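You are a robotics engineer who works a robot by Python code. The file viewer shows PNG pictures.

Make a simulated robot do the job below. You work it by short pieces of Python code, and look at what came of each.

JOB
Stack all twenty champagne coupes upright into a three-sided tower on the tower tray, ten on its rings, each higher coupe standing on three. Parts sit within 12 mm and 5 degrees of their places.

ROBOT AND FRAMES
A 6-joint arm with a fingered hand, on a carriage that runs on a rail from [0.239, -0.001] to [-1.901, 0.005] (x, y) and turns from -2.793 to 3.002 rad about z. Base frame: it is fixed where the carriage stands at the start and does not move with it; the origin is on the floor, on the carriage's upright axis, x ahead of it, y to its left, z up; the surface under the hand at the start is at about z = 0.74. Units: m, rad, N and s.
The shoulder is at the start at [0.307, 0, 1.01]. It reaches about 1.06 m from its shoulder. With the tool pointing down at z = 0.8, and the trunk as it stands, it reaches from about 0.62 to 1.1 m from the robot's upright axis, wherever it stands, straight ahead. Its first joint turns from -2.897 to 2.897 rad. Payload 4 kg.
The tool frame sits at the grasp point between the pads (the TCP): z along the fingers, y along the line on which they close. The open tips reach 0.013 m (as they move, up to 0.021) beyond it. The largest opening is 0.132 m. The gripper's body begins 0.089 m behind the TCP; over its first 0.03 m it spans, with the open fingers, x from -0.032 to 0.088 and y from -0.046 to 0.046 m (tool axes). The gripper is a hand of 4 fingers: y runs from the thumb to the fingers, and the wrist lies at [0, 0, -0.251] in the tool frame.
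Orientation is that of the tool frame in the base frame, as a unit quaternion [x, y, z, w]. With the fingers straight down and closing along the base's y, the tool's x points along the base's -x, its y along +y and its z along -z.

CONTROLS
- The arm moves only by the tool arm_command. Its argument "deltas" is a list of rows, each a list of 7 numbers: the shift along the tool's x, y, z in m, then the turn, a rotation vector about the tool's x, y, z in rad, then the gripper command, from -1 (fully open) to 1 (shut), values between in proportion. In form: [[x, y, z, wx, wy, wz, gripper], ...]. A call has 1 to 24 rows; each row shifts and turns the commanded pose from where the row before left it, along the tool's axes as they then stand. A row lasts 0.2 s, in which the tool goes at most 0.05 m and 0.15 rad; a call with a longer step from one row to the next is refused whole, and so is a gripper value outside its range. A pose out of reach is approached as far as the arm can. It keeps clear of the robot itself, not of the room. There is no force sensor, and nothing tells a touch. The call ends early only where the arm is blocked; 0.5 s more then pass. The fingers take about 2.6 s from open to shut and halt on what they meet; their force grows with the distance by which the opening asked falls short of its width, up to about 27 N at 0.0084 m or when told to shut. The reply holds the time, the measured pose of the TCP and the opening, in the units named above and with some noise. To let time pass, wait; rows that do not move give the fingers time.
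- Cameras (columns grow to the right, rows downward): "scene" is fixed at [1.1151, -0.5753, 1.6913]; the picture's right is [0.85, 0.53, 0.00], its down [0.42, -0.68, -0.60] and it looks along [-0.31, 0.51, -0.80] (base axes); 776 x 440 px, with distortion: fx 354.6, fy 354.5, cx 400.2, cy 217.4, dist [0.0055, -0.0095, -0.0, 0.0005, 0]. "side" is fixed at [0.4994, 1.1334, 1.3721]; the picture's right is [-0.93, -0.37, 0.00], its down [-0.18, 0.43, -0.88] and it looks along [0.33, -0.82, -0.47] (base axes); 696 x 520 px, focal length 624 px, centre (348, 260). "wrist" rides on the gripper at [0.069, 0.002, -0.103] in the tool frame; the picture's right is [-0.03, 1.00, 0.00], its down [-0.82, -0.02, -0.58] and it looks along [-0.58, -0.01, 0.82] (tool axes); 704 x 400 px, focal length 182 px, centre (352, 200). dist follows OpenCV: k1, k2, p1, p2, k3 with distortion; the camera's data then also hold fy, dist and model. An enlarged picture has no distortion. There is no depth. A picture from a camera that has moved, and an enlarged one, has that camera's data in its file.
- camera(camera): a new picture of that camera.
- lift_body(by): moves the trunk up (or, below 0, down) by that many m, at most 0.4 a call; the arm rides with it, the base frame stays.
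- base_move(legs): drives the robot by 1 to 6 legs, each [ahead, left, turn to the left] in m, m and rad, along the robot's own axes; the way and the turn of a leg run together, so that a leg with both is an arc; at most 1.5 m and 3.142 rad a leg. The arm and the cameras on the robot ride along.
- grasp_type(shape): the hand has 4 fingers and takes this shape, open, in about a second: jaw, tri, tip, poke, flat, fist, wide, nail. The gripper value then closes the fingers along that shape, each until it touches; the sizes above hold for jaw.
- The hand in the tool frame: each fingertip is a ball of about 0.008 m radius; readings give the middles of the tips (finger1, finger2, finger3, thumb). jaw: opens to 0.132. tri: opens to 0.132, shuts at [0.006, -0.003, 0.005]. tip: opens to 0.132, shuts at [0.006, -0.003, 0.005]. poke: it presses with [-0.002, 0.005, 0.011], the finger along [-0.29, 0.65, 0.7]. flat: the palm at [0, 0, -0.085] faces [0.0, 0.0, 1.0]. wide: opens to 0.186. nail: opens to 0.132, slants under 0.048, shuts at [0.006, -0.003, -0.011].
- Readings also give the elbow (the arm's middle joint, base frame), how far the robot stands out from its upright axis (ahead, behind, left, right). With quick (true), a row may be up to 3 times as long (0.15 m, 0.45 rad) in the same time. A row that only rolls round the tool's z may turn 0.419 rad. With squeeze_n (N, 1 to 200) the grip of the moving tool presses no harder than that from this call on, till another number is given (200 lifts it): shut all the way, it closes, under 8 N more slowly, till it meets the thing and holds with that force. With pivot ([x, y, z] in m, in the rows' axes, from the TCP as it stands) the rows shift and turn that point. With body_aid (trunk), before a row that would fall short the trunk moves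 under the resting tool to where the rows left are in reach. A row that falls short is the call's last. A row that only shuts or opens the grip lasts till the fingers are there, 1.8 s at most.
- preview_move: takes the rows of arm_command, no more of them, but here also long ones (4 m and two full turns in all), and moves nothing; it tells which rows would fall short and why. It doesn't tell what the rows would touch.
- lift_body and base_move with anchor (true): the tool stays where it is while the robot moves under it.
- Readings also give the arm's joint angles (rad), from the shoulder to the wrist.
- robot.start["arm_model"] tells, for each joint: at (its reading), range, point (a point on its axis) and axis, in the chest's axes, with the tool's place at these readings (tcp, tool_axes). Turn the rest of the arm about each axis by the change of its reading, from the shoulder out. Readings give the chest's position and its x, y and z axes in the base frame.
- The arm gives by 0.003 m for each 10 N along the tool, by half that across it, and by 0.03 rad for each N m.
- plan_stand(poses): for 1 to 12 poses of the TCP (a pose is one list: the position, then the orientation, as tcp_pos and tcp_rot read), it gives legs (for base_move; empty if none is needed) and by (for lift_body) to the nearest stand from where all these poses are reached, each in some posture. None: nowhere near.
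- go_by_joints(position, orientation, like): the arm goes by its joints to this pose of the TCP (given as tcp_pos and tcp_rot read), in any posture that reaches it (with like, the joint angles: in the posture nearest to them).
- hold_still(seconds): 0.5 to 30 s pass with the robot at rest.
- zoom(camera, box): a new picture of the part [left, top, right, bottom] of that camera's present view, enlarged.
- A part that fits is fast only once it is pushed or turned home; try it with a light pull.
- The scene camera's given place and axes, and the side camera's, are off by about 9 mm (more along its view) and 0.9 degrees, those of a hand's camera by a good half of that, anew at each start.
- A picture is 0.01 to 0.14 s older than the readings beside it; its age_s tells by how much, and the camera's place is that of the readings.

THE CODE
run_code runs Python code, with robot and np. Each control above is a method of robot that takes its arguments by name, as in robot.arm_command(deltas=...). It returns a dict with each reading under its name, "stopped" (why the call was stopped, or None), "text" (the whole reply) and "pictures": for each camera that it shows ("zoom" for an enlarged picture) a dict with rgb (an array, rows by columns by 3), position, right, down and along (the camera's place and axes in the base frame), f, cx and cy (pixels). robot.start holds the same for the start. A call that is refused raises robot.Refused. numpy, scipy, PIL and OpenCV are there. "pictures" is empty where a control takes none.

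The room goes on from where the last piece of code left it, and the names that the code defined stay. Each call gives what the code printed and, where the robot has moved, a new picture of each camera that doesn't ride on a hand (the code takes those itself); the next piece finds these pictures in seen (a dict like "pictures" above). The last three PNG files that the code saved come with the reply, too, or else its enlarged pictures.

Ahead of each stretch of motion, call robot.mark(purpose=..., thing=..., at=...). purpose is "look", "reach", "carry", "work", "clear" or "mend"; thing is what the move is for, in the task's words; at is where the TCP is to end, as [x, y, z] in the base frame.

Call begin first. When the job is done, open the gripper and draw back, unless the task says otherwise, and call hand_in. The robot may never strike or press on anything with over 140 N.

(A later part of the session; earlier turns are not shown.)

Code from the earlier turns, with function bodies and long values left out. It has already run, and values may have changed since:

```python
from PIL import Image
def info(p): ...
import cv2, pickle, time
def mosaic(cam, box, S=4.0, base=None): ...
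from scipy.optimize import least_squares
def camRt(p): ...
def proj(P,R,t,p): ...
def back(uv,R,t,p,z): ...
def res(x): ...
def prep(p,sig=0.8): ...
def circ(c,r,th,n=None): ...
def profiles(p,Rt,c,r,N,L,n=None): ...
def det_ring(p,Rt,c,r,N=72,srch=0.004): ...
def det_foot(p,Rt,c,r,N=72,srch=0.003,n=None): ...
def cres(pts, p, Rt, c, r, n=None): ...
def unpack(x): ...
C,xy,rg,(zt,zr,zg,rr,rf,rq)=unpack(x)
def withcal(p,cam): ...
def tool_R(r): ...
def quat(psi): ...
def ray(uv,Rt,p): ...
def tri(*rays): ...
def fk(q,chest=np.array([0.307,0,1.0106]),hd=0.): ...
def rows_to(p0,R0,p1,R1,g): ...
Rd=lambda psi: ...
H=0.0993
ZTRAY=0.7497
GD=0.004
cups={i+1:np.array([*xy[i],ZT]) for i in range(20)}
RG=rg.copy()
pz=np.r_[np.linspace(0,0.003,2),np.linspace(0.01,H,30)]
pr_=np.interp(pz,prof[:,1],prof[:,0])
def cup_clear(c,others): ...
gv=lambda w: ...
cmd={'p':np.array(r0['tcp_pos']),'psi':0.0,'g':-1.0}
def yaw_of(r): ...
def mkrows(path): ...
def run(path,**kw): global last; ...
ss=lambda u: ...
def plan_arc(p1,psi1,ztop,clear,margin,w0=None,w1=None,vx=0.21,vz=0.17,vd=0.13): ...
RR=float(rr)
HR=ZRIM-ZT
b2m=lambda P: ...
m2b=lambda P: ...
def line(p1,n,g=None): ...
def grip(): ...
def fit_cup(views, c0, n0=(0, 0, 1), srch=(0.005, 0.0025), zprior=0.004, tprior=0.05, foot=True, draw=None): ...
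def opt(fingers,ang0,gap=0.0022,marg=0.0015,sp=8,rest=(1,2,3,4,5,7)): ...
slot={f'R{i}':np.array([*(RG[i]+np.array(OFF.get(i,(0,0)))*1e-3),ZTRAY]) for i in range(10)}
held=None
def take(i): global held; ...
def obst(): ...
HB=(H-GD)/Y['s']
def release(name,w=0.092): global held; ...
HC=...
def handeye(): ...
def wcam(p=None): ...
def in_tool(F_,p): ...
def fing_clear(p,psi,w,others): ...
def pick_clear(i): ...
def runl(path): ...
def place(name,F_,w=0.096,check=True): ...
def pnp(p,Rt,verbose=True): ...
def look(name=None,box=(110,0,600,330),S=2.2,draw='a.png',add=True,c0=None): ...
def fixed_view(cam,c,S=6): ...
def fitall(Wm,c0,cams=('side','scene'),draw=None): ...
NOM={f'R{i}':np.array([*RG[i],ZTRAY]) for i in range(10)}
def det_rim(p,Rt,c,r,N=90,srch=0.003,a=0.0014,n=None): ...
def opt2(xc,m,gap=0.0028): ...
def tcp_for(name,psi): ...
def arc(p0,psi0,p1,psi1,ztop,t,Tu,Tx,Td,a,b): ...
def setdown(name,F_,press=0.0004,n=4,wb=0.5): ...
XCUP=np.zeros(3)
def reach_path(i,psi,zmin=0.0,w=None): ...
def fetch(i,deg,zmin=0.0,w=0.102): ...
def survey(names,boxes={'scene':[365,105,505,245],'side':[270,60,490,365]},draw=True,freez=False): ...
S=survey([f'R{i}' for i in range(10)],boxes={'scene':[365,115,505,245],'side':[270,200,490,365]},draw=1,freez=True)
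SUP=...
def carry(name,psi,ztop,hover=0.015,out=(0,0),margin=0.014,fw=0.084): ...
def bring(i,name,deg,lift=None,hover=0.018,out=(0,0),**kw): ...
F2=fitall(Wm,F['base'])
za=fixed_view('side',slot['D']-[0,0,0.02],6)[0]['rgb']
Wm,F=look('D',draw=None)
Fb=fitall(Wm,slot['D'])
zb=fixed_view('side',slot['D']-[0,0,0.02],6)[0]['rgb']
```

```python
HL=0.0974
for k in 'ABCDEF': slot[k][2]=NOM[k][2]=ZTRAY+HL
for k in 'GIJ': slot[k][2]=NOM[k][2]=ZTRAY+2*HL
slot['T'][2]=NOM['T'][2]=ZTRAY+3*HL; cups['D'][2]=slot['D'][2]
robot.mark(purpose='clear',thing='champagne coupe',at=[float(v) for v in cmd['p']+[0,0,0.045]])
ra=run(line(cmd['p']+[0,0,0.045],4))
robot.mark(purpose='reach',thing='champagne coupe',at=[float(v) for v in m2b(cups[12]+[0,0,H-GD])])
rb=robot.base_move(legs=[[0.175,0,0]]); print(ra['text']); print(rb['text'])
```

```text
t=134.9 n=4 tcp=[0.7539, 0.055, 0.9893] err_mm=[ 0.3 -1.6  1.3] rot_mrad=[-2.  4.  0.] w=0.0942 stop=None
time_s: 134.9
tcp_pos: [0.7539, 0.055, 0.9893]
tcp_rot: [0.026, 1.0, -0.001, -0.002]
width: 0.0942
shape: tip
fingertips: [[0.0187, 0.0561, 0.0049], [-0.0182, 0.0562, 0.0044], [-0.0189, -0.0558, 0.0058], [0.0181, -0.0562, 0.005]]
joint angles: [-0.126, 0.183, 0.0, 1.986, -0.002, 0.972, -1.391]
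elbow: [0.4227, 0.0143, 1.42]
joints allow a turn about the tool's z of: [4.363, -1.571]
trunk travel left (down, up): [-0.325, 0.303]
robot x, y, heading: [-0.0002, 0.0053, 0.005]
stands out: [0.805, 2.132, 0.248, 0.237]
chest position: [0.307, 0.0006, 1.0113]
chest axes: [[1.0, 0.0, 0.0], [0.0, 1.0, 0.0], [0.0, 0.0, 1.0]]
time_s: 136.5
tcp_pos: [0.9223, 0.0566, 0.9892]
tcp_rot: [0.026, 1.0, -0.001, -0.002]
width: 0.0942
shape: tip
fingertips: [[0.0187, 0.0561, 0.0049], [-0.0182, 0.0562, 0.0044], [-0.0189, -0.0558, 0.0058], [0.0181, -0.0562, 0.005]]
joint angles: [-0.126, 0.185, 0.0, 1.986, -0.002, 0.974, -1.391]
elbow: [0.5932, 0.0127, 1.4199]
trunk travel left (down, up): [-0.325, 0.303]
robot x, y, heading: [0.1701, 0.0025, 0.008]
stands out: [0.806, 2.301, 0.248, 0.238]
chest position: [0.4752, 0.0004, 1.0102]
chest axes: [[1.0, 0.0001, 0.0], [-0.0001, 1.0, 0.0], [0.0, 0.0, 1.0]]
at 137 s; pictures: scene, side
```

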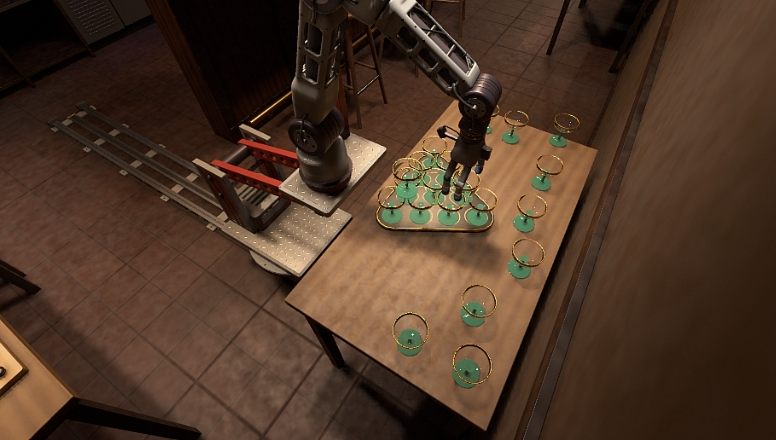

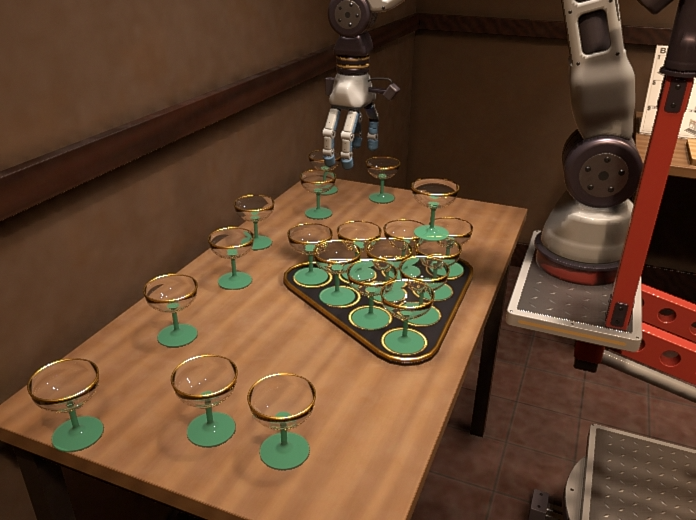

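```python
last=rb; cmd['p']=cmd['p']+[0.169,0,0]
def resync():
    Wm=mosaic('wrist',[0,0,704,330],2.2); Rt=pnp(Wm,wcam()); d=Rt[1]-wcam()[1]
    cmd['p']=cmd['p']+d; Rt=pnp(Wm,wcam()); print('cmd',cmd['p'],'read',last['tcp_pos'])
resync(); cmd['p'][2]-=0.001
HC_A=list(HC)
r=fetch(12,0,zmin=cmd['p'][2])
Wm,F=look(); print(cups[12])
```

```text
pnp n 487 med 0.12 d mm [-0.4  0.2  0.9] mrad [-0.9 -1.5  2.3]
pnp n 487 med 0.12 d mm [-0.  0.  0.] mrad [-0.9 -1.5  2.3]
cmd [0.9222 0.0567 0.9889] read [0.9223, 0.0566, 0.9892]
reach rows 11 clear [99, 99, 99, 91, 78, 61, 36, 19, 10, 9, 9]
t=139.1 n=11 tcp=[1.155, 0.0401, 0.8385] err_mm=[-0.  -2.6  2.4] rot_mrad=[ 0.  6. -4.] w=0.099 stop=None
pnp n 135 med 0.17 d mm [-0.9 -1.2  0.7] mrad [ 1.2 -0.3 -2.4]
coupe: base [1.1555 0.0413 0.7415] tilt deg [-0.   0.4] in tool mm [-0.8  1.6 -2.6] [72, 32] 0.36
[1.1556 0.0417 0.741 ]
at 139 s; pictures: scene, side, a.png
```

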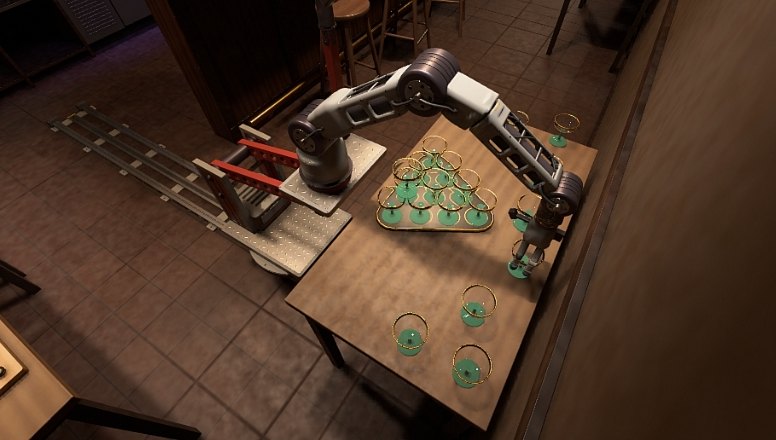

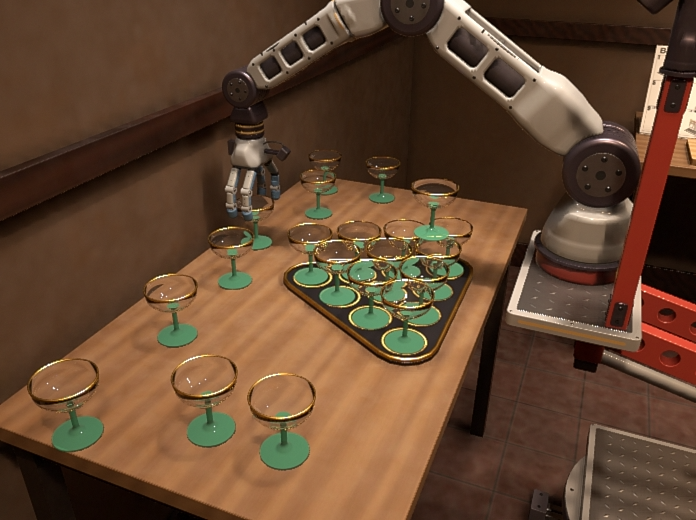

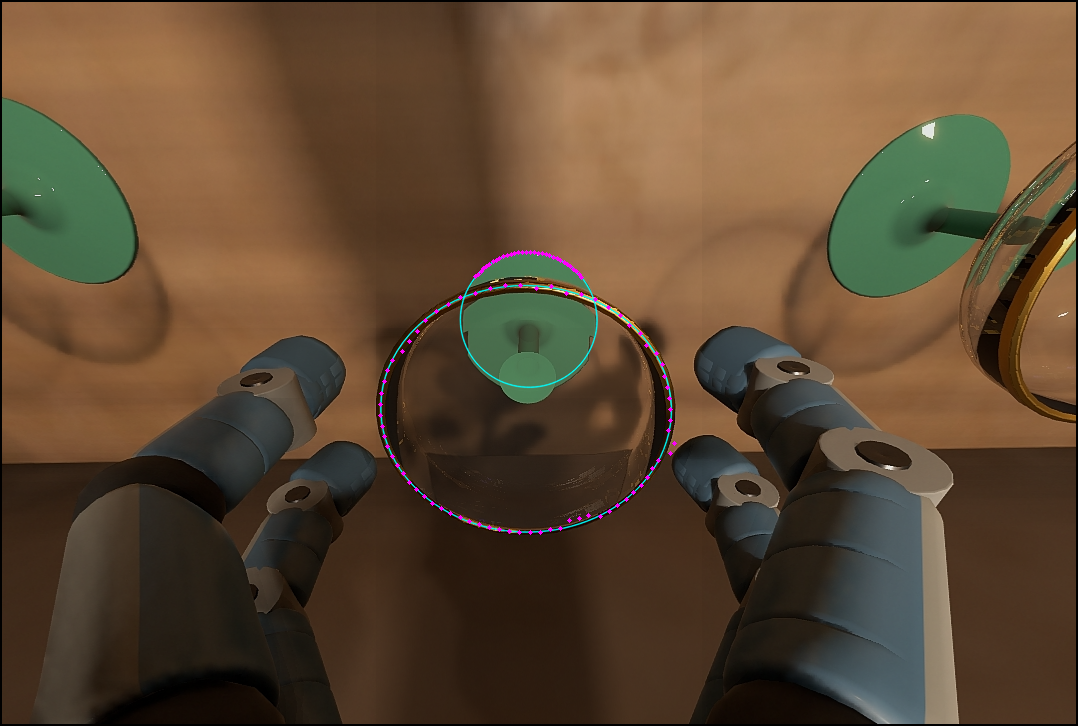

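```python
def hover_check(name):
    global Wm,F
    Wm,F=look(name); F=fitall(Wm,F['base']); print('to slot',np.round((slot[name]-F['base'])*1e3,1))
    print('gaps',{k:round(np.linalg.norm((slot[name]-c)[:2])*1e3-88,1) for k,c in cups.items() if abs(c[2]-slot[name][2])<0.02 and np.linalg.norm(slot[name]-c)<0.11})
def place(name,F_,w=0.096,press=0.0004):
    global Wm
    setdown(name,F_,press=press,n=5)
    Wm,Fa=look(name,draw=None,add=False); ta=in_tool(Fa,Wm)[0]
    release(name,w)
    Wm,Fb=look(name,draw=None); tb=in_tool(Fb,Wm)[0]; Fb=fitall(Wm,slot[name])
    print('shift on release (tool, mm)',np.round((tb-ta)*1e3,1),'off slot',np.round((Fb['base']-slot[name])*1e3,1))
    cups[name][:2]=(Fb['base']+Fb['rim'])[:2]/2
    assert np.linalg.norm((cups[name]-slot[name])[:2])<0.004 and np.linalg.norm(Fb['n'][:2])<0.035
r=bring(12,'E',0,out=(0.004,0.002))
hover_check('E')
```

```text
t=141.4 n=1 tcp=[1.155, 0.0401, 0.8383] err_mm=[-0.  -2.6  2.2] rot_mrad=[ 0.  6. -4.] w=0.0704 stop=None
[[0.0178, 0.0457, 0.0046], [-0.018, 0.0453, 0.0048], [-0.0181, -0.0443, 0.0048], [0.0185, -0.0426, 0.0049]]
carry rows 18 clear [62, 63, 66, 77, 79, 64, 59, 79, 99, 99, 71, 48, 29, 21, 27, 21, 13, 11]
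t=145.4 n=18 tcp=[0.8378, 0.1041, 0.9624] err_mm=[-1.1  0.4  1.7] rot_mrad=[ 0.  6. -2.] w=0.0701 stop=None
pnp n 445 med 0.17 d mm [0.2 0.1 1.3] mrad [ 2.3 -0.6  0.8]
coupe: base [0.8399 0.1031 0.8667] tilt deg [0.5 0.3] in tool mm [-0.8  1.3 -3.1] [68, 10] 0.45
to slot: rim [ -4.7  -3.4 -19.6] base [ -3.9  -2.9 -19.6]
all: base [0.8397 0.1033 0.8665] rim [0.8407 0.1037 0.9645] tilt [0.6 0.2] in tool [-0.8  1.5 -2.9] [67, 10, 59, 116, 46, 47] 1.36
to slot [ -3.7  -3.2 -19.4]
gaps {'D': np.float64(5.6)}
at 145 s; pictures: scene, side, a.png
```

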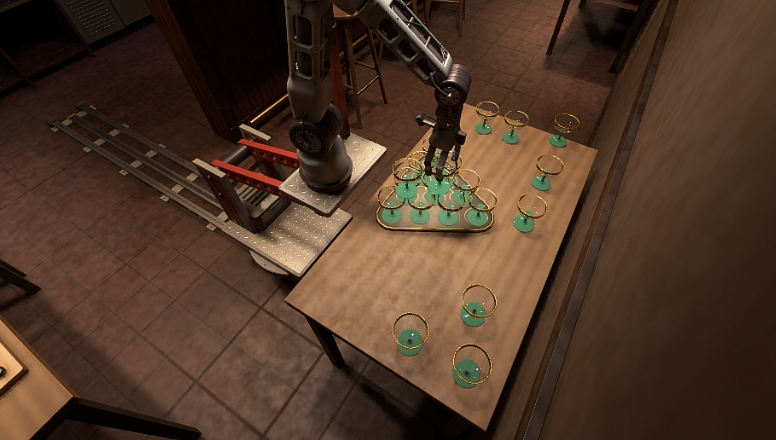

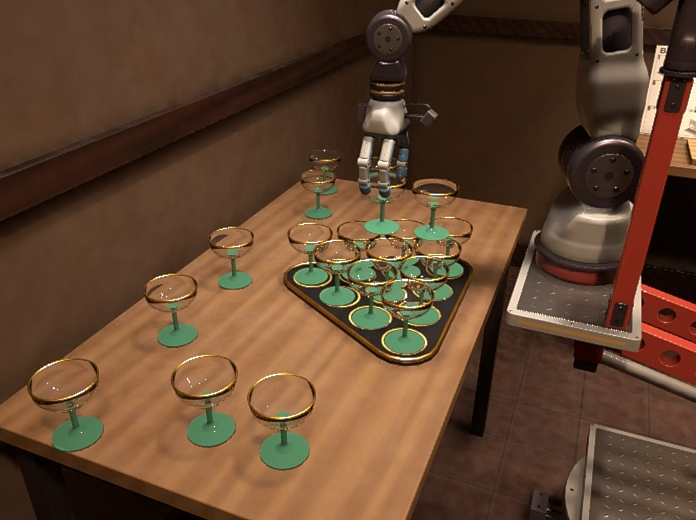

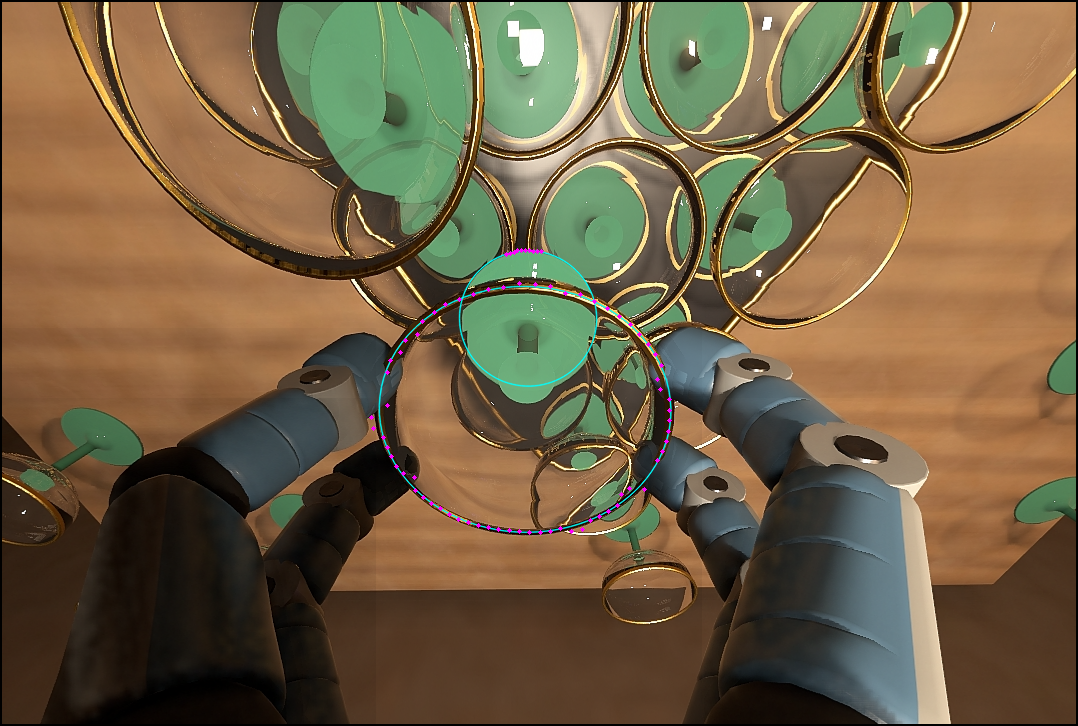

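```python
place('E',F)
r=fetch(10,-30)
Wm,F=look(draw=None)
r=bring(10,'B',-60,out=(-0.002,0.0035))
hover_check('B')
```

```text
t=146.8 n=5 tcp=[0.8349, 0.0982, 0.9439] err_mm=[ 0.2 -2.1  2.6] rot_mrad=[ 0.  6. -2.] w=0.0701 stop=None
pnp n 420 med 0.2 d mm [ 0.9 -0.   1.6] mrad [ 0.6 -0.5  1. ]
coupe: base [0.8367 0.0996 0.8477] tilt deg [0.4 0.3] in tool mm [-0.8  1.3 -3. ] [68, 10] 0.63
to slot: rim [-1.4  0.  -0.6] base [-0.7  0.5 -0.6]
t=148.4 n=1 tcp=[0.8349, 0.0983, 0.9439] err_mm=[ 0.2 -2.   2.6] rot_mrad=[ 0.  6. -2.] w=0.0954 stop=None
pnp n 417 med 0.23 d mm [0.6 0.  1.6] mrad [-0.8 -0.1  1. ]
coupe: base [0.8366 0.0996 0.8476] tilt deg [0.  0.4] in tool mm [-0.2  1.4 -2.7] [72, 10] 0.61
to slot: rim [-0.7 -0.2 -0.5] base [-0.6  0.5 -0.5]
all: base [0.8368 0.0994 0.8468] rim [0.8368 0.1007 0.9449] tilt [-0.   0.8] in tool [-0.4  1.8 -2. ] [72, 10, 65, 112, 49, 56] 1.44
shift on release (tool, mm) [0.6 0.1 0.3] off slot [ 0.8 -0.8 -0.3]
reach rows 15 clear [5, 20, 31, 28, 28, 29, 45, 91, 70, 48, 33, 17, 10, 9, 9]
t=151.9 n=15 tcp=[1.1118, 0.2075, 0.836] err_mm=[ 1.3 -1.8 -0.3] rot_mrad=[-1.  2. -5.] w=0.1009 stop=None
pnp n 85 med 0.13 d mm [ 0.2 -1.  -0.5] mrad [-1.3 -1.4  0.3]
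coupe: base [1.1111 0.2079 0.7411] tilt deg [-0.3  0.2] in tool mm [ 1.4  1.  -3.3] [72, 27] 0.33
t=153.8 n=1 tcp=[1.1118, 0.2074, 0.8359] err_mm=[ 1.3 -1.9 -0.4] rot_mrad=[-1.  2. -5.] w=0.0734 stop=None
[[0.0178, 0.044, 0.005], [-0.0175, 0.0424, 0.0048], [-0.0183, -0.0451, 0.0046], [0.0191, -0.0462, 0.0051]]
carry rows 19 clear [47, 46, 45, 53, 30, 27, 59, 68, 34, 22, 25, 25, 24, 16, 18, 25, 21, 12, 10]
t=158.1 n=19 tcp=[0.7536, 0.1507, 0.9611] err_mm=[ 1.  -1.1  0.3] rot_mrad=[-2.  4. -3.] w=0.0723 stop=None
pnp n 360 med 0.21 d mm [ 0.4 -0.5  1. ] mrad [-1.7  0.7 -1. ]
coupe: base [0.7539 0.1502 0.8678] tilt deg [-0.8  0.1] in tool mm [ 1.6 -1.  -4.2] [69, 16] 0.38
to slot: rim [  3.2  -3.9 -20.7] base [  1.9  -3.7 -20.7]
all: base [0.7536 0.1497 0.8672] rim [0.7522 0.1515 0.9652] tilt [-0.8  1. ] in tool [ 2.8 -0.8 -3.6] [69, 14, 64, 83, 71, 75] 1.68
to slot [  2.2  -3.2 -20.1]
gaps {'D': np.float64(5.9), 'E': np.float64(5.5)}
at 158 s; pictures: scene, side, a.png
```

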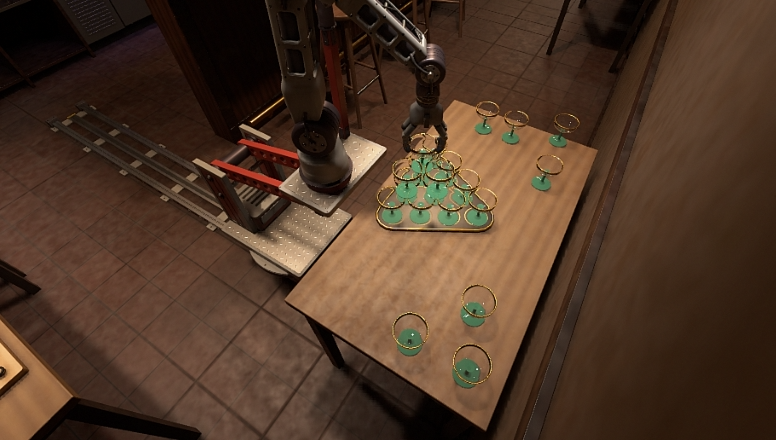

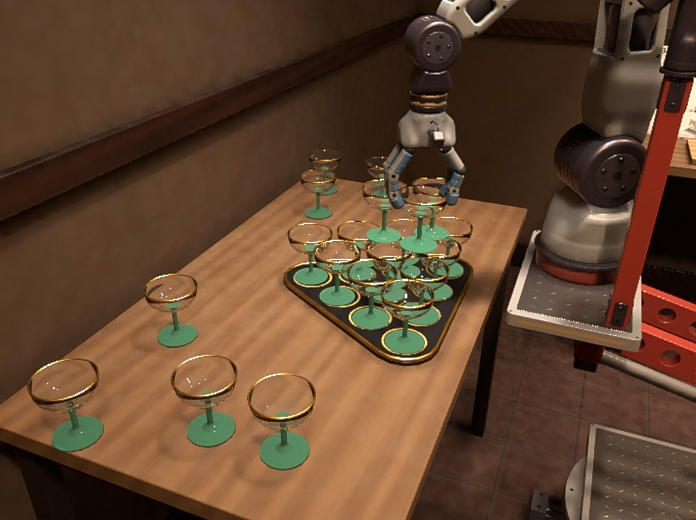

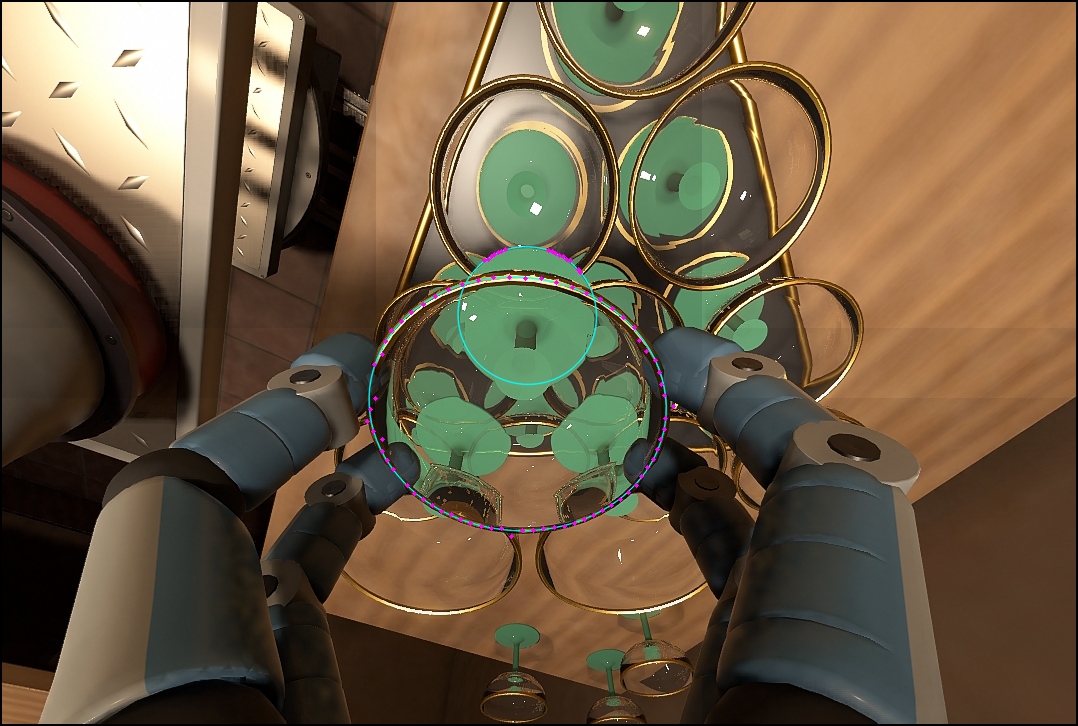

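```python
place('B',F)
r=fetch(9,-90)
Wm,F=look(draw=None)
r=bring(9,'C',-120,out=(0.002,0.0035))
hover_check('C')
```

```text
t=159.5 n=5 tcp=[0.757, 0.1471, 0.9425] err_mm=[ 1.5 -0.6  1.8] rot_mrad=[-2.  4. -3.] w=0.0723 stop=None
pnp n 333 med 0.22 d mm [ 1.5 -0.2  1.3] mrad [-1.1 -0.5  0.4]
coupe: base [0.7578 0.1465 0.848 ] tilt deg [-0.8  0.1] in tool mm [ 1.6 -1.  -4.1] [69, 19] 0.48
to slot: rim [-0.6 -0.1 -0.9] base [-2.   0.1 -0.9]
t=161.0 n=1 tcp=[0.7569, 0.1471, 0.9425] err_mm=[ 1.4 -0.6  1.8] rot_mrad=[-2.  4. -3.] w=0.0959 stop=None
pnp n 398 med 0.25 d mm [ 0.9 -0.4  0.8] mrad [-1.4  1.6  1. ]
coupe: base [0.7574 0.1466 0.8473] tilt deg [-0.3  0. ] in tool mm [ 1.3 -0.3 -3.9] [72, 19] 0.54
to slot: rim [-1.1 -0.1 -0.2] base [-1.6 -0.  -0.2]
all: base [0.7571 0.1464 0.8472] rim [0.7569 0.1468 0.9453] tilt [-0.1  0.2] in tool [ 1.4 -0.1 -3.8] [72, 18, 72, 100, 72, 60] 1.7
shift on release (tool, mm) [-0.3  0.7  0.2] off slot [ 1.3 -0.1  0.1]
reach rows 20 clear [6, 21, 30, 28, 28, 28, 28, 44, 99, 99, 99, 99, 99, 81, 58, 35, 18, 10, 9, 9]
t=166.0 n=20 tcp=[1.103, 0.4089, 0.838] err_mm=[-0.1 -3.2  1.6] rot_mrad=[-1. -1.  3.] w=0.1012 stop=None
pnp n 87 med 0.1 d mm [ 0.9 -1.7  0.2] mrad [-0.8 -0.5 -2.1]
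coupe: base [1.1033 0.4103 0.7413] tilt deg [-0.   0.3] in tool mm [ 2.2 -0.9 -2.8] [72, 29] 0.25
t=167.9 n=1 tcp=[1.103, 0.4089, 0.8377] err_mm=[-0.1 -3.2  1.3] rot_mrad=[-1. -1.  3.] w=0.0757 stop=None
[[0.0179, 0.0451, 0.0055], [-0.0183, 0.0432, 0.0052], [-0.0175, -0.0439, 0.0052], [0.018, -0.0473, 0.0048]]
carry rows 18 clear [99, 99, 99, 99, 99, 99, 99, 99, 99, 99, 83, 57, 35, 23, 25, 18, 11, 9]
t=171.9 n=18 tcp=[0.8373, 0.1991, 0.9631] err_mm=[0.1 1.1 2.3] rot_mrad=[1. 3. 2.] w=0.073 stop=None
pnp n 464 med 0.22 d mm [-0.7  0.4  1.4] mrad [-0.5  0.2  1. ]
coupe: base [0.8382 0.199  0.8671] tilt deg [-0.4  0.2] in tool mm [ 2.3 -1.2 -3.1] [70, 11] 0.88
to slot: rim [ -1.3  -6.5 -20. ] base [ -2.   -6.2 -20. ]
all: base [0.8378 0.1996 0.867 ] rim [0.837  0.2006 0.965 ] tilt [-0.5  0.6] in tool [ 3.1 -2.3 -3. ] [68, 11, 62, 95, 59, 78] 1.32
to slot [ -1.6  -6.7 -19.9]
gaps {'E': np.float64(4.8), 'B': np.float64(3.7)}
at 172 s; pictures: scene, side, a.png
```

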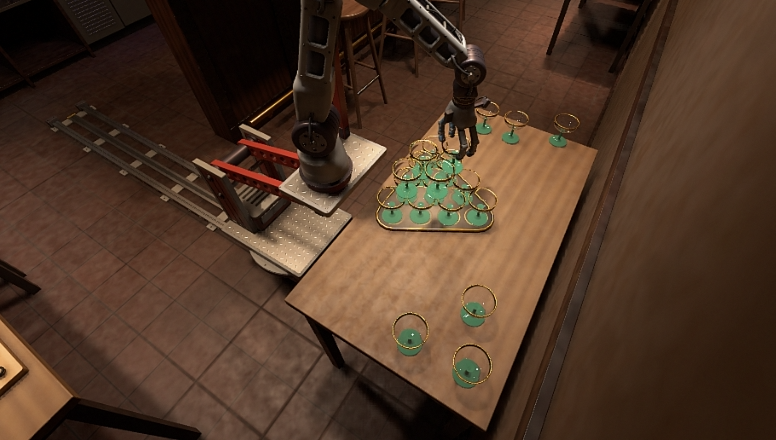

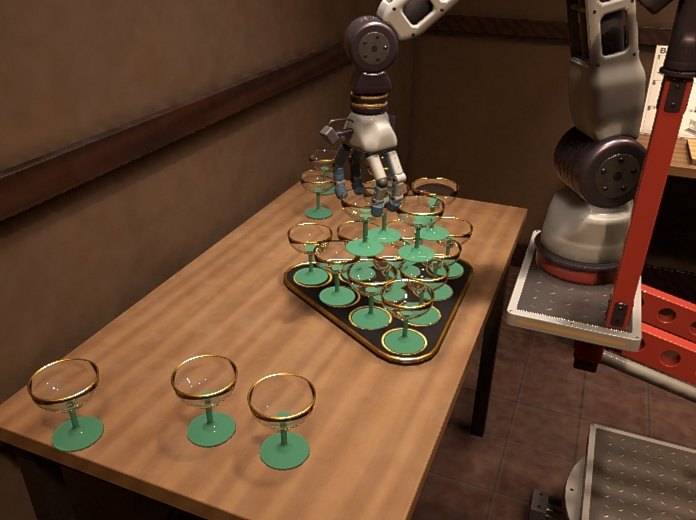

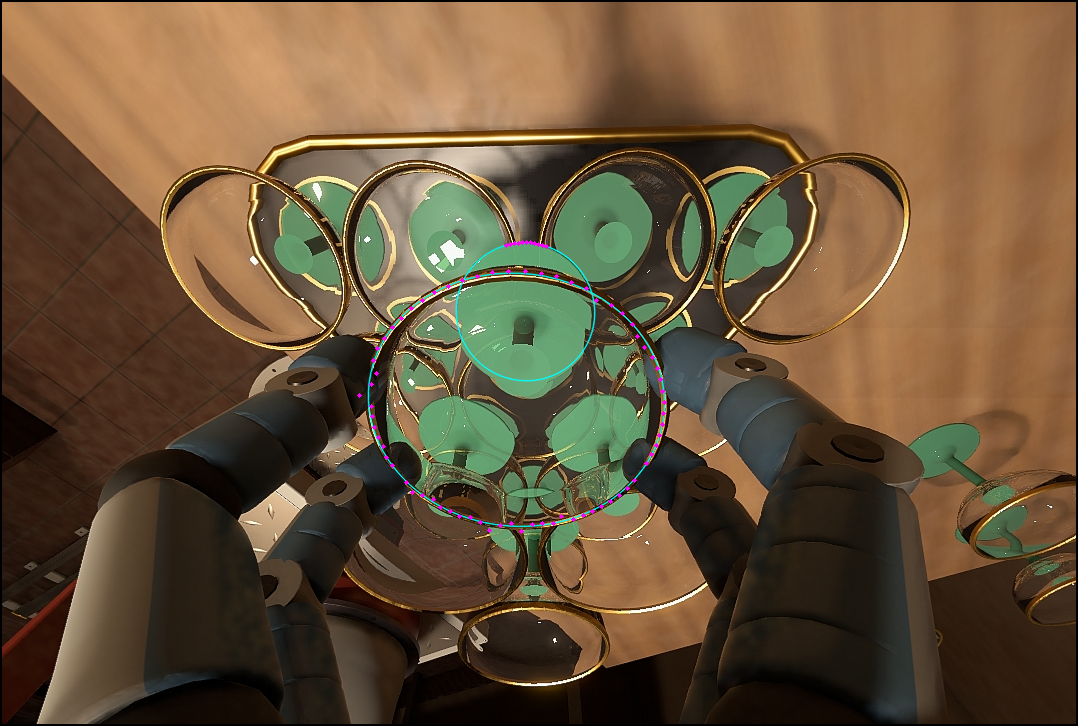

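```python
slot['C'][:2]+=[0.0008,0.0008]
place('C',F)
print(pick_clear(2))
r=fetch(2,-30)
Wm,F=look(draw=None)
r=bring(2,'A',-60,out=(-0.002,0.0035))
hover_check('A')
```

```text
t=173.2 n=5 tcp=[0.8369, 0.1916, 0.9416] err_mm=[0.1 0.  0.7] rot_mrad=[1. 3. 2.] w=0.073 stop=None
pnp n 465 med 0.25 d mm [-1.6 -0.1  1.4] mrad [-0.1 -0.2  0.9]
coupe: base [0.8366 0.1923 0.8474] tilt deg [-0.3  0.2] in tool mm [ 2.3 -1.3 -3.3] [70, 12] 0.66
to slot: rim [ 0.8  1.1 -0.3] base [ 0.3  1.4 -0.3]
t=174.8 n=1 tcp=[0.8368, 0.1915, 0.9419] err_mm=[ 0.  -0.1  1. ] rot_mrad=[1. 3. 2.] w=0.095 stop=None
pnp n 500 med 0.3 d mm [-1.3  0.5  1.4] mrad [-2.9 -0.7  0.8]
coupe: base [0.8368 0.1924 0.8473] tilt deg [-0.3  0.4] in tool mm [ 2.5 -1.4 -3.1] [72, 12] 0.49
to slot: rim [ 0.7  0.5 -0.2] base [ 0.2  1.2 -0.2]
all: base [0.8364 0.1924 0.847 ] rim [0.836  0.1935 0.945 ] tilt [-0.2  0.6] in tool [ 2.7 -1.8 -2.7] [72, 12, 67, 91, 61, 68] 1.36
shift on release (tool, mm) [ 0.2 -0.2  0.3] off slot [-0.6 -1.2 -0.1]
{-150: 29, -135: 14, -120: 3, -105: 0, -90: 3, -75: 0, -60: 1, -45: 11, -30: 25, -15: 40, 0: 56}
reach rows 22 clear [3, 19, 32, 30, 28, 29, 35, 54, 99, 99, 99, 99, 99, 99, 99, 80, 57, 35, 19, 10, 9, 9]
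t=179.6 n=22 tcp=[0.8067, 0.5794, 0.8373] err_mm=[ 0.1 -1.7  0.7] rot_mrad=[-4.  1. -2.] w=0.1002 stop=None
pnp n 120 med 0.17 d mm [-0.2 -0.3  0.7] mrad [-0.3  0.1 -0.8]
coupe: base [0.8071 0.5788 0.7414] tilt deg [-0.3  0.1] in tool mm [ 0.5  0.5 -2.5] [72, 32] 0.24
t=181.7 n=1 tcp=[0.8066, 0.5792, 0.8372] err_mm=[-0.  -1.9  0.6] rot_mrad=[-4.  1. -2.] w=0.0733 stop=None
[[0.0182, 0.0418, 0.0056], [-0.0182, 0.0427, 0.0051], [-0.018, -0.0453, 0.0049], [0.0182, -0.0463, 0.0054]]
carry rows 18 clear [25, 27, 36, 47, 53, 76, 99, 99, 99, 99, 70, 48, 29, 21, 25, 19, 12, 10]
t=185.7 n=18 tcp=[0.7532, 0.2447, 0.9638] err_mm=[0.3 0.1 3. ] rot_mrad=[ 0.  0. -3.] w=0.0729 stop=None
pnp n 412 med 0.3 d mm [-0.7 -1.1  1.5] mrad [-3.1  0.4 -1.4]
coupe: base [0.7533 0.2407 0.8675] tilt deg [-0.6  0.2] in tool mm [ 0.2 -1.1 -3.2] [68, 17] 0.44
to slot: rim [  3.6  -1.8 -20.4] base [  2.5  -1.4 -20.4]
all: base [0.7534 0.2408 0.8679] rim [0.7523 0.2415 0.966 ] tilt [-0.6  0.4] in tool [ 0.5 -0.8 -3.7] [68, 17, 61, 67, 72, 87] 1.6
to slot [  2.5  -1.6 -20.8]
gaps {'B': np.float64(4.7), 'C': np.float64(4.7)}
at 186 s; pictures: scene, side, a.png
```

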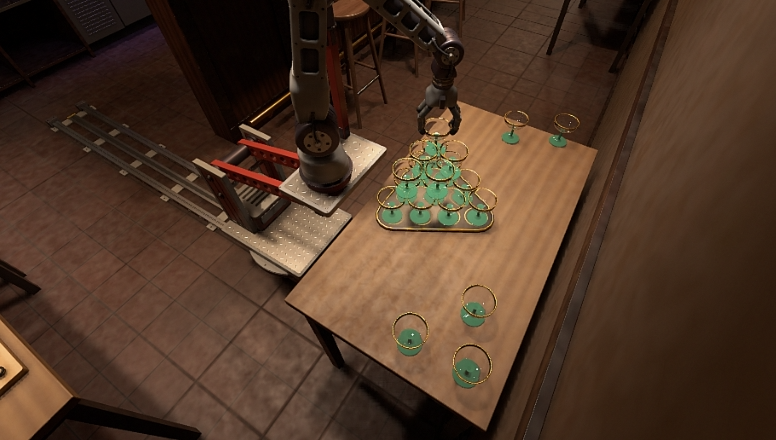

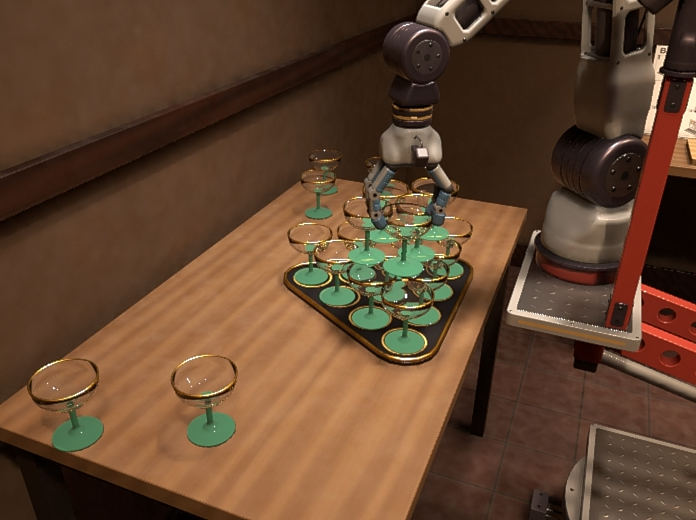

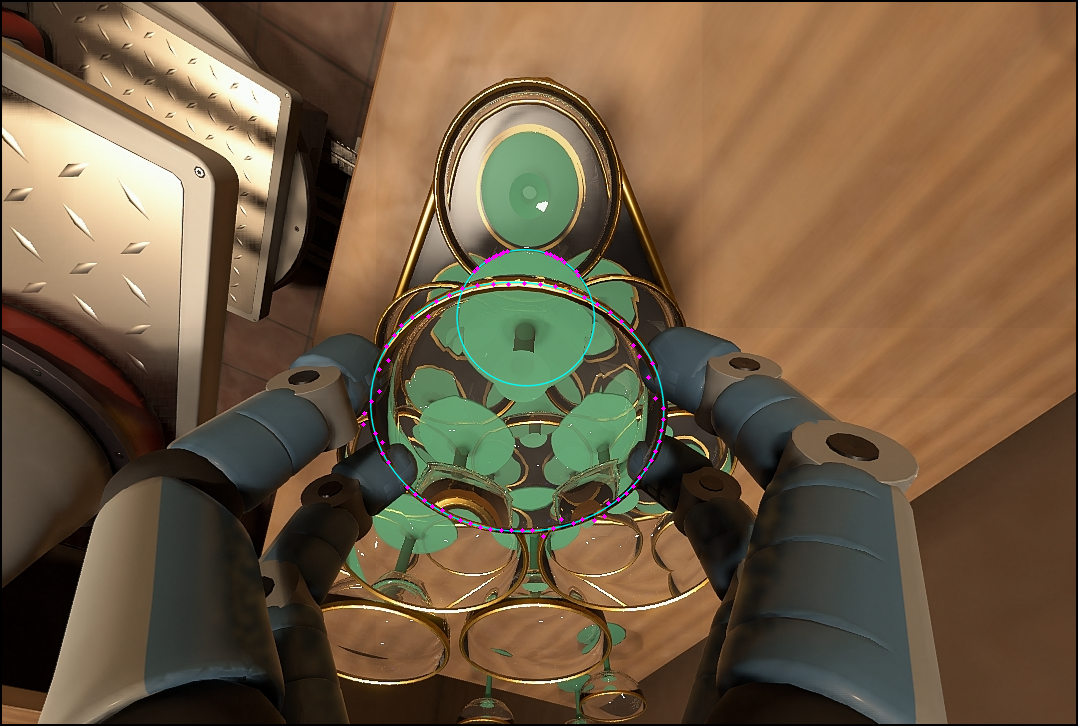

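```python
place('A',F)
def pts_clear(P,rad,others):
    best=(9,None)
    for k,o in others.items():
        d=np.hypot(*(P[:,:2]-o[:2]).T)
        m=(np.hypot(np.clip(d[:,None]-pr_[None,:],0,None),P[:,2:3]-o[2]-pz[None,:]).min(1)-rad).min()
        if m<best[0]: best=(m,k)
    return best
def arm_pts(p,psi,sh=None):
    sh=np.array(last['chest position']) if sh is None else sh
    w=p+[0,0,0.2514]; v=w-sh; h=np.hypot(*v[:2]); D=np.linalg.norm(v); L1,L2=0.4259,0.378
    a=np.arctan2(v[2],h)+np.arccos(np.clip((L1*L1+D*D-L2*L2)/(2*L1*D),-1,1))
    e=sh+L1*np.r_[np.cos(a)*v[:2]/h,np.sin(a)]
    u=np.linspace(0,1,12)[:,None]; R=Rd(psi)
    P=np.vstack([sh+(e-sh)*u,e+(w-e)*u,p+np.array([[0,0,-0.125],[0.072,0,-0.11],[-0.045,0,-0.13],[0,0,-0.19],[0,0,-0.25]])@R.T])
    return P,np.r_[0.095,np.full(11,0.08),np.full(12,0.07),0.06,0.028,0.03,0.055,0.07]
def body_check(path,need=0.03):
    O=obst(); c=[pts_clear(*arm_pts(p,ps),O) for p,ps,g in path]
    m=min(c,key=lambda a:a[0]); print('body/arm clearance mm',int(m[0]*1e3),m[1]); assert m[0]>need
def runl(path):
    body_check(path)
    while len(path)>24:
        k=len(path)//2; run(path[:k]); path=path[k:]
    return run(path)
r=fetch(18,0)
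Wm,F=look(draw=None)
r=bring(18,'F',0,out=(0.004,0))
hover_check('F')
```

```text
t=187.0 n=5 tcp=[0.7578, 0.2426, 0.943] err_mm=[ 1.9 -0.2  3. ] rot_mrad=[ 0.  0. -3.] w=0.0727 stop=None
pnp n 367 med 0.3 d mm [ 0.6 -0.2  2.3] mrad [-0.3  1.5 -1.2]
coupe: base [0.7578 0.2401 0.8475] tilt deg [-0.7  0.2] in tool mm [ 0.2 -1.1 -3.4] [68, 18] 0.57
to slot: rim [-0.8 -1.1 -0.4] base [-1.9 -0.9 -0.4]
t=188.6 n=1 tcp=[0.756, 0.2429, 0.9411] err_mm=[0.1 0.1 1.1] rot_mrad=[ 0.  0. -3.] w=0.0956 stop=None
pnp n 441 med 0.29 d mm [ 0.2 -0.4  1.2] mrad [ 0.   1.5 -1.6]
coupe: base [0.7569 0.2401 0.847 ] tilt deg [-0.1 -0. ] in tool mm [-0.2 -0.7 -4.1] [72, 16] 0.51
to slot: rim [-0.9 -0.8  0.1] base [-1.1 -0.9  0.1]
all: base [0.7571 0.2404 0.8475] rim [0.7571 0.2409 0.9455] tilt [0.  0.3] in tool [ 0.3 -0.  -4.5] [72, 16, 72, 67, 72, 60] 1.77
shift on release (tool, mm) [-0.4  0.3 -0.6] off slot [1.2 1.1 0.4]
reach rows 24 clear [6, 20, 30, 28, 28, 28, 28, 28, 28, 28, 44, 66, 99, 99, 99, 99, 99, 78, 55, 33, 18, 10, 9, 9]
body/arm clearance mm 61 18
t=193.7 n=24 tcp=[1.0956, -0.1644, 0.8382] err_mm=[ 0.  -2.3  2.2] rot_mrad=[-4.  2.  0.] w=0.1002 stop=None
pnp n 110 med 0.19 d mm [ 1.2 -1.8  2.3] mrad [5.4 0.4 1.2]
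coupe: base [ 1.0964 -0.1629  0.7413] tilt deg [0.1 0.1] in tool mm [ 0.7  1.8 -1.1] [72, 29] 0.33
t=196.0 n=1 tcp=[1.0954, -0.1644, 0.8382] err_mm=[-0.2 -2.3  2.2] rot_mrad=[-4.  2.  0.] w=0.0723 stop=None
[[0.0183, 0.0442, 0.0042], [-0.0183, 0.0439, 0.0048], [-0.0175, -0.0442, 0.0046], [0.0194, -0.0445, 0.0045]]
carry rows 18 clear [46, 47, 60, 99, 99, 99, 99, 99, 99, 99, 62, 42, 25, 19, 25, 19, 11, 9]
body/arm clearance mm 88 E
t=200.0 n=18 tcp=[0.9199, 0.1472, 0.9613] err_mm=[ 0.3 -0.7  0.6] rot_mrad=[-4.  4.  0.] w=0.0718 stop=None
pnp n 217 med 0.25 d mm [ 0.3 -0.   1.5] mrad [-0.6 -2.2  0.6]
coupe: base [0.9197 0.146  0.866 ] tilt deg [0.4 0.4] in tool mm [ 0.4  0.5 -1.9] [65, 11] 0.43
to slot: rim [ -3.9  -0.3 -18.9] base [ -3.2   0.5 -18.9]
all: base [0.92   0.1463 0.8656] rim [0.9202 0.1468 0.9636] tilt [0.1 0.3] in tool [ 0.5  0.5 -1.5] [65, 12, 52, 110, 52, 76] 1.14
to slot [ -3.6   0.1 -18.5]
gaps {'E': np.float64(4.2), 'C': np.float64(4.8)}
at 200 s; pictures: scene, side, a.png
```

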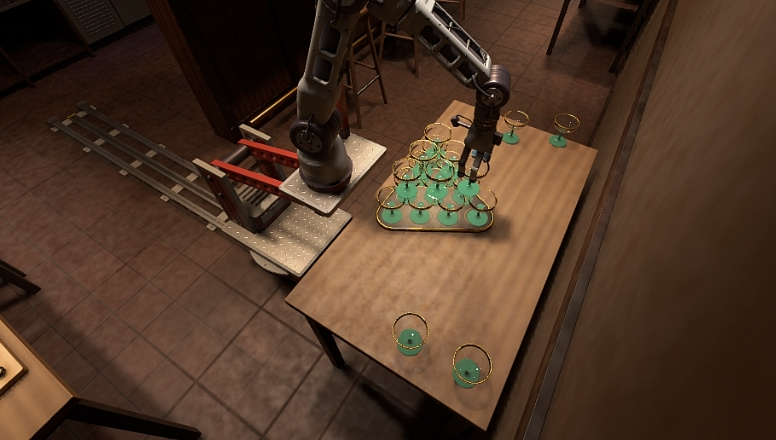

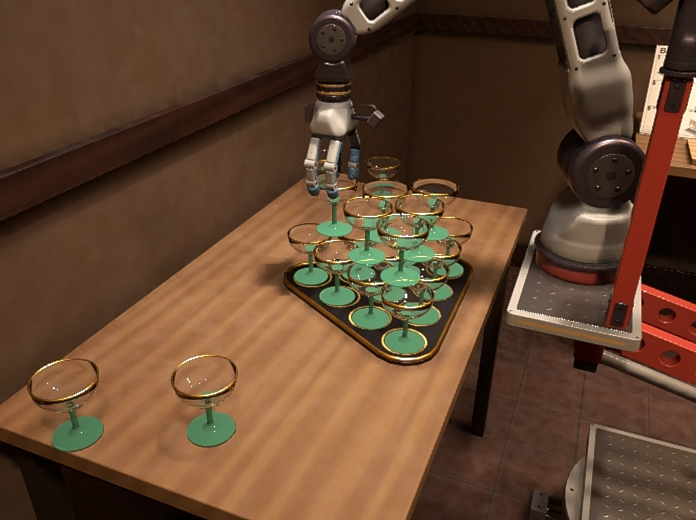

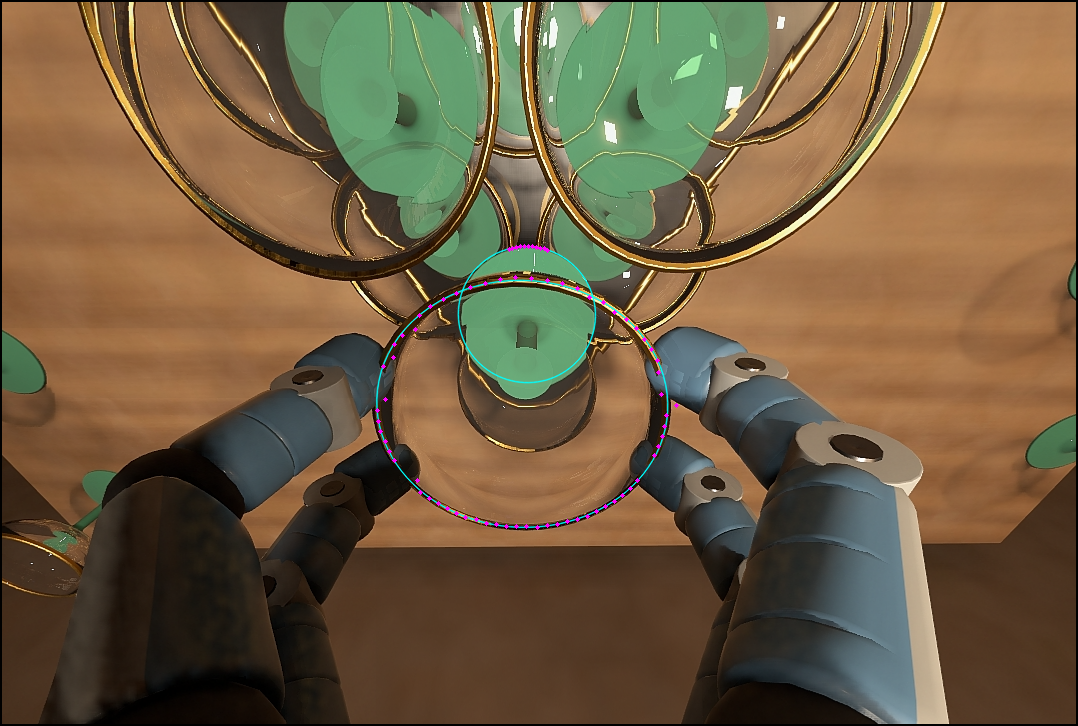

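```python
place('F',F)
cmd['p']=cmd['p']+[0.0003,-0.0006,0.001]
r=fetch(20,0)
Wm,F=look(draw=None)
S=survey(list('ABCDEF')+[f'R{i}' for i in range(10)],boxes={'scene':[365,105,505,245],'side':[270,160,490,365]},draw=1,freez=False)
```

```text
t=201.3 n=5 tcp=[0.9177, 0.1478, 0.944] err_mm=[1.8 0.  1.8] rot_mrad=[-4.  2.  0.] w=0.0718 stop=None
pnp n 210 med 0.32 d mm [0.6 0.9 1.5] mrad [-0.  -2.2  0.4]
coupe: base [0.9162 0.1463 0.8475] tilt deg [0.3 0.7] in tool mm [ 0.5  0.4 -1.9] [64, 12] 0.5
to slot: rim [-0.4 -1.  -0.4] base [ 0.2  0.1 -0.4]
t=202.9 n=1 tcp=[0.9177, 0.1479, 0.944] err_mm=[1.8 0.1 1.8] rot_mrad=[-4.  2.  0.] w=0.0944 stop=None
pnp n 244 med 0.33 d mm [0.6 0.8 1.3] mrad [-1.2 -2.1  1.3]
coupe: base [0.9166 0.1463 0.8473] tilt deg [0.1 0.7] in tool mm [ 0.6  0.6 -1.9] [72, 13] 0.42
to slot: rim [-0.4 -1.1 -0.2] base [-0.2  0.1 -0.2]
all: base [0.9167 0.1473 0.8474] rim [0.9167 0.1476 0.9454] tilt [-0.   0.2] in tool [ 0.7  0.7 -2. ] [72, 12, 64, 115, 51, 61] 1.16
shift on release (tool, mm) [ 0.2  0.2 -0. ] off slot [0.3 0.9 0.3]
reach rows 23 clear [5, 20, 30, 28, 28, 28, 28, 34, 61, 99, 99, 99, 99, 99, 99, 99, 80, 57, 34, 18, 10, 9, 9]
body/arm clearance mm 61 20
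t=207.9 n=23 tcp=[1.1431, -0.3112, 0.8368] err_mm=[-0.8 -0.2  1. ] rot_mrad=[-4.  2.  0.] w=0.1001 stop=None
pnp n 58 med 0.17 d mm [-0.7 -0.2 -0.3] mrad [1.  0.2 0.2]
coupe: base [ 1.145  -0.3115  0.7412] tilt deg [-0.1  0.2] in tool mm [-0.6  0.4 -3.3] [72, 32] 0.44
A from nominal mm [-0.5  3.6  0.3] from believed [-0.1  0.2  0.3] tilt [0. 0.] [100, 100] 0.5
B from nominal mm [-0.5  0.1  0.3] from believed [-0.1  0.1  0.3] tilt [0. 0.] [67, 100] 0.65
C from nominal mm [0.1 1.2 0.3] from believed [-0.   0.1  0.3] tilt [0. 0.] [100, 100] 0.53
D from nominal mm [-2.4 -3.4  0.3] from believed [-0.6 -0.2  0.3] tilt [0. 0.] [100] 0.26
E from nominal mm [ 0.5 -1.1  0.3] from believed [-0.4  0.   0.3] tilt [0. 0.] [75, 100] 0.72
F from nominal mm [1.8 1.3 0.3] from believed [-0.3  0.3  0.3] tilt [0. 0.] [100, 100] 0.7
R0 from nominal mm [-1.6  3.9  0.3] from believed [-0.1  1.1  0.3] tilt [0. 0.] [90, 96] 0.78
R1 from nominal mm [-3.1  2.3  0.3] from believed [-0.3  1.   0.3] tilt [0. 0.] [39, 73] 0.51
R2 from nominal mm [-2.6  4.5  0.3] from believed [-0.6  0.8  0.3] tilt [0. 0.] [90, 77] 0.96
R3 from nominal mm [-3.1  1.6  0.3] from believed [-0.2  0.9  0.3] tilt [0. 0.] [83] 0.71
R4 from nominal mm [-1.2 -0.2  0.3] from believed [-0.8 -0.3  0.3] tilt [0. 0.] [55, 46] 1.14
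R5 from nominal mm [4.4 2.9 0.3] from believed [-0.5  0.3  0.3] tilt [0. 0.] [91, 76] 0.53
R6 from nominal mm [-3.6 -3.8  0.3] from believed [-0.3  0.4  0.3] tilt [0. 0.] [51, 87] 0.74
R7 from nominal mm [-2.7 -4.2  0.3] from believed [ 0.2 -1.9  0.3] tilt [0. 0.] [38, 84] 1.38
R8 from nominal mm [-0.2 -5.2  0.3] from believed [-0.4 -0.2  0.3] tilt [0. 0.] [61, 64] 0.95
R9 from nominal mm [ 4.3 -1.4  0.3] from believed [-0.  -0.1  0.3] tilt [0. 0.] [80, 83] 0.47
at 208 s; pictures: scene, side, a.png, b.png
```

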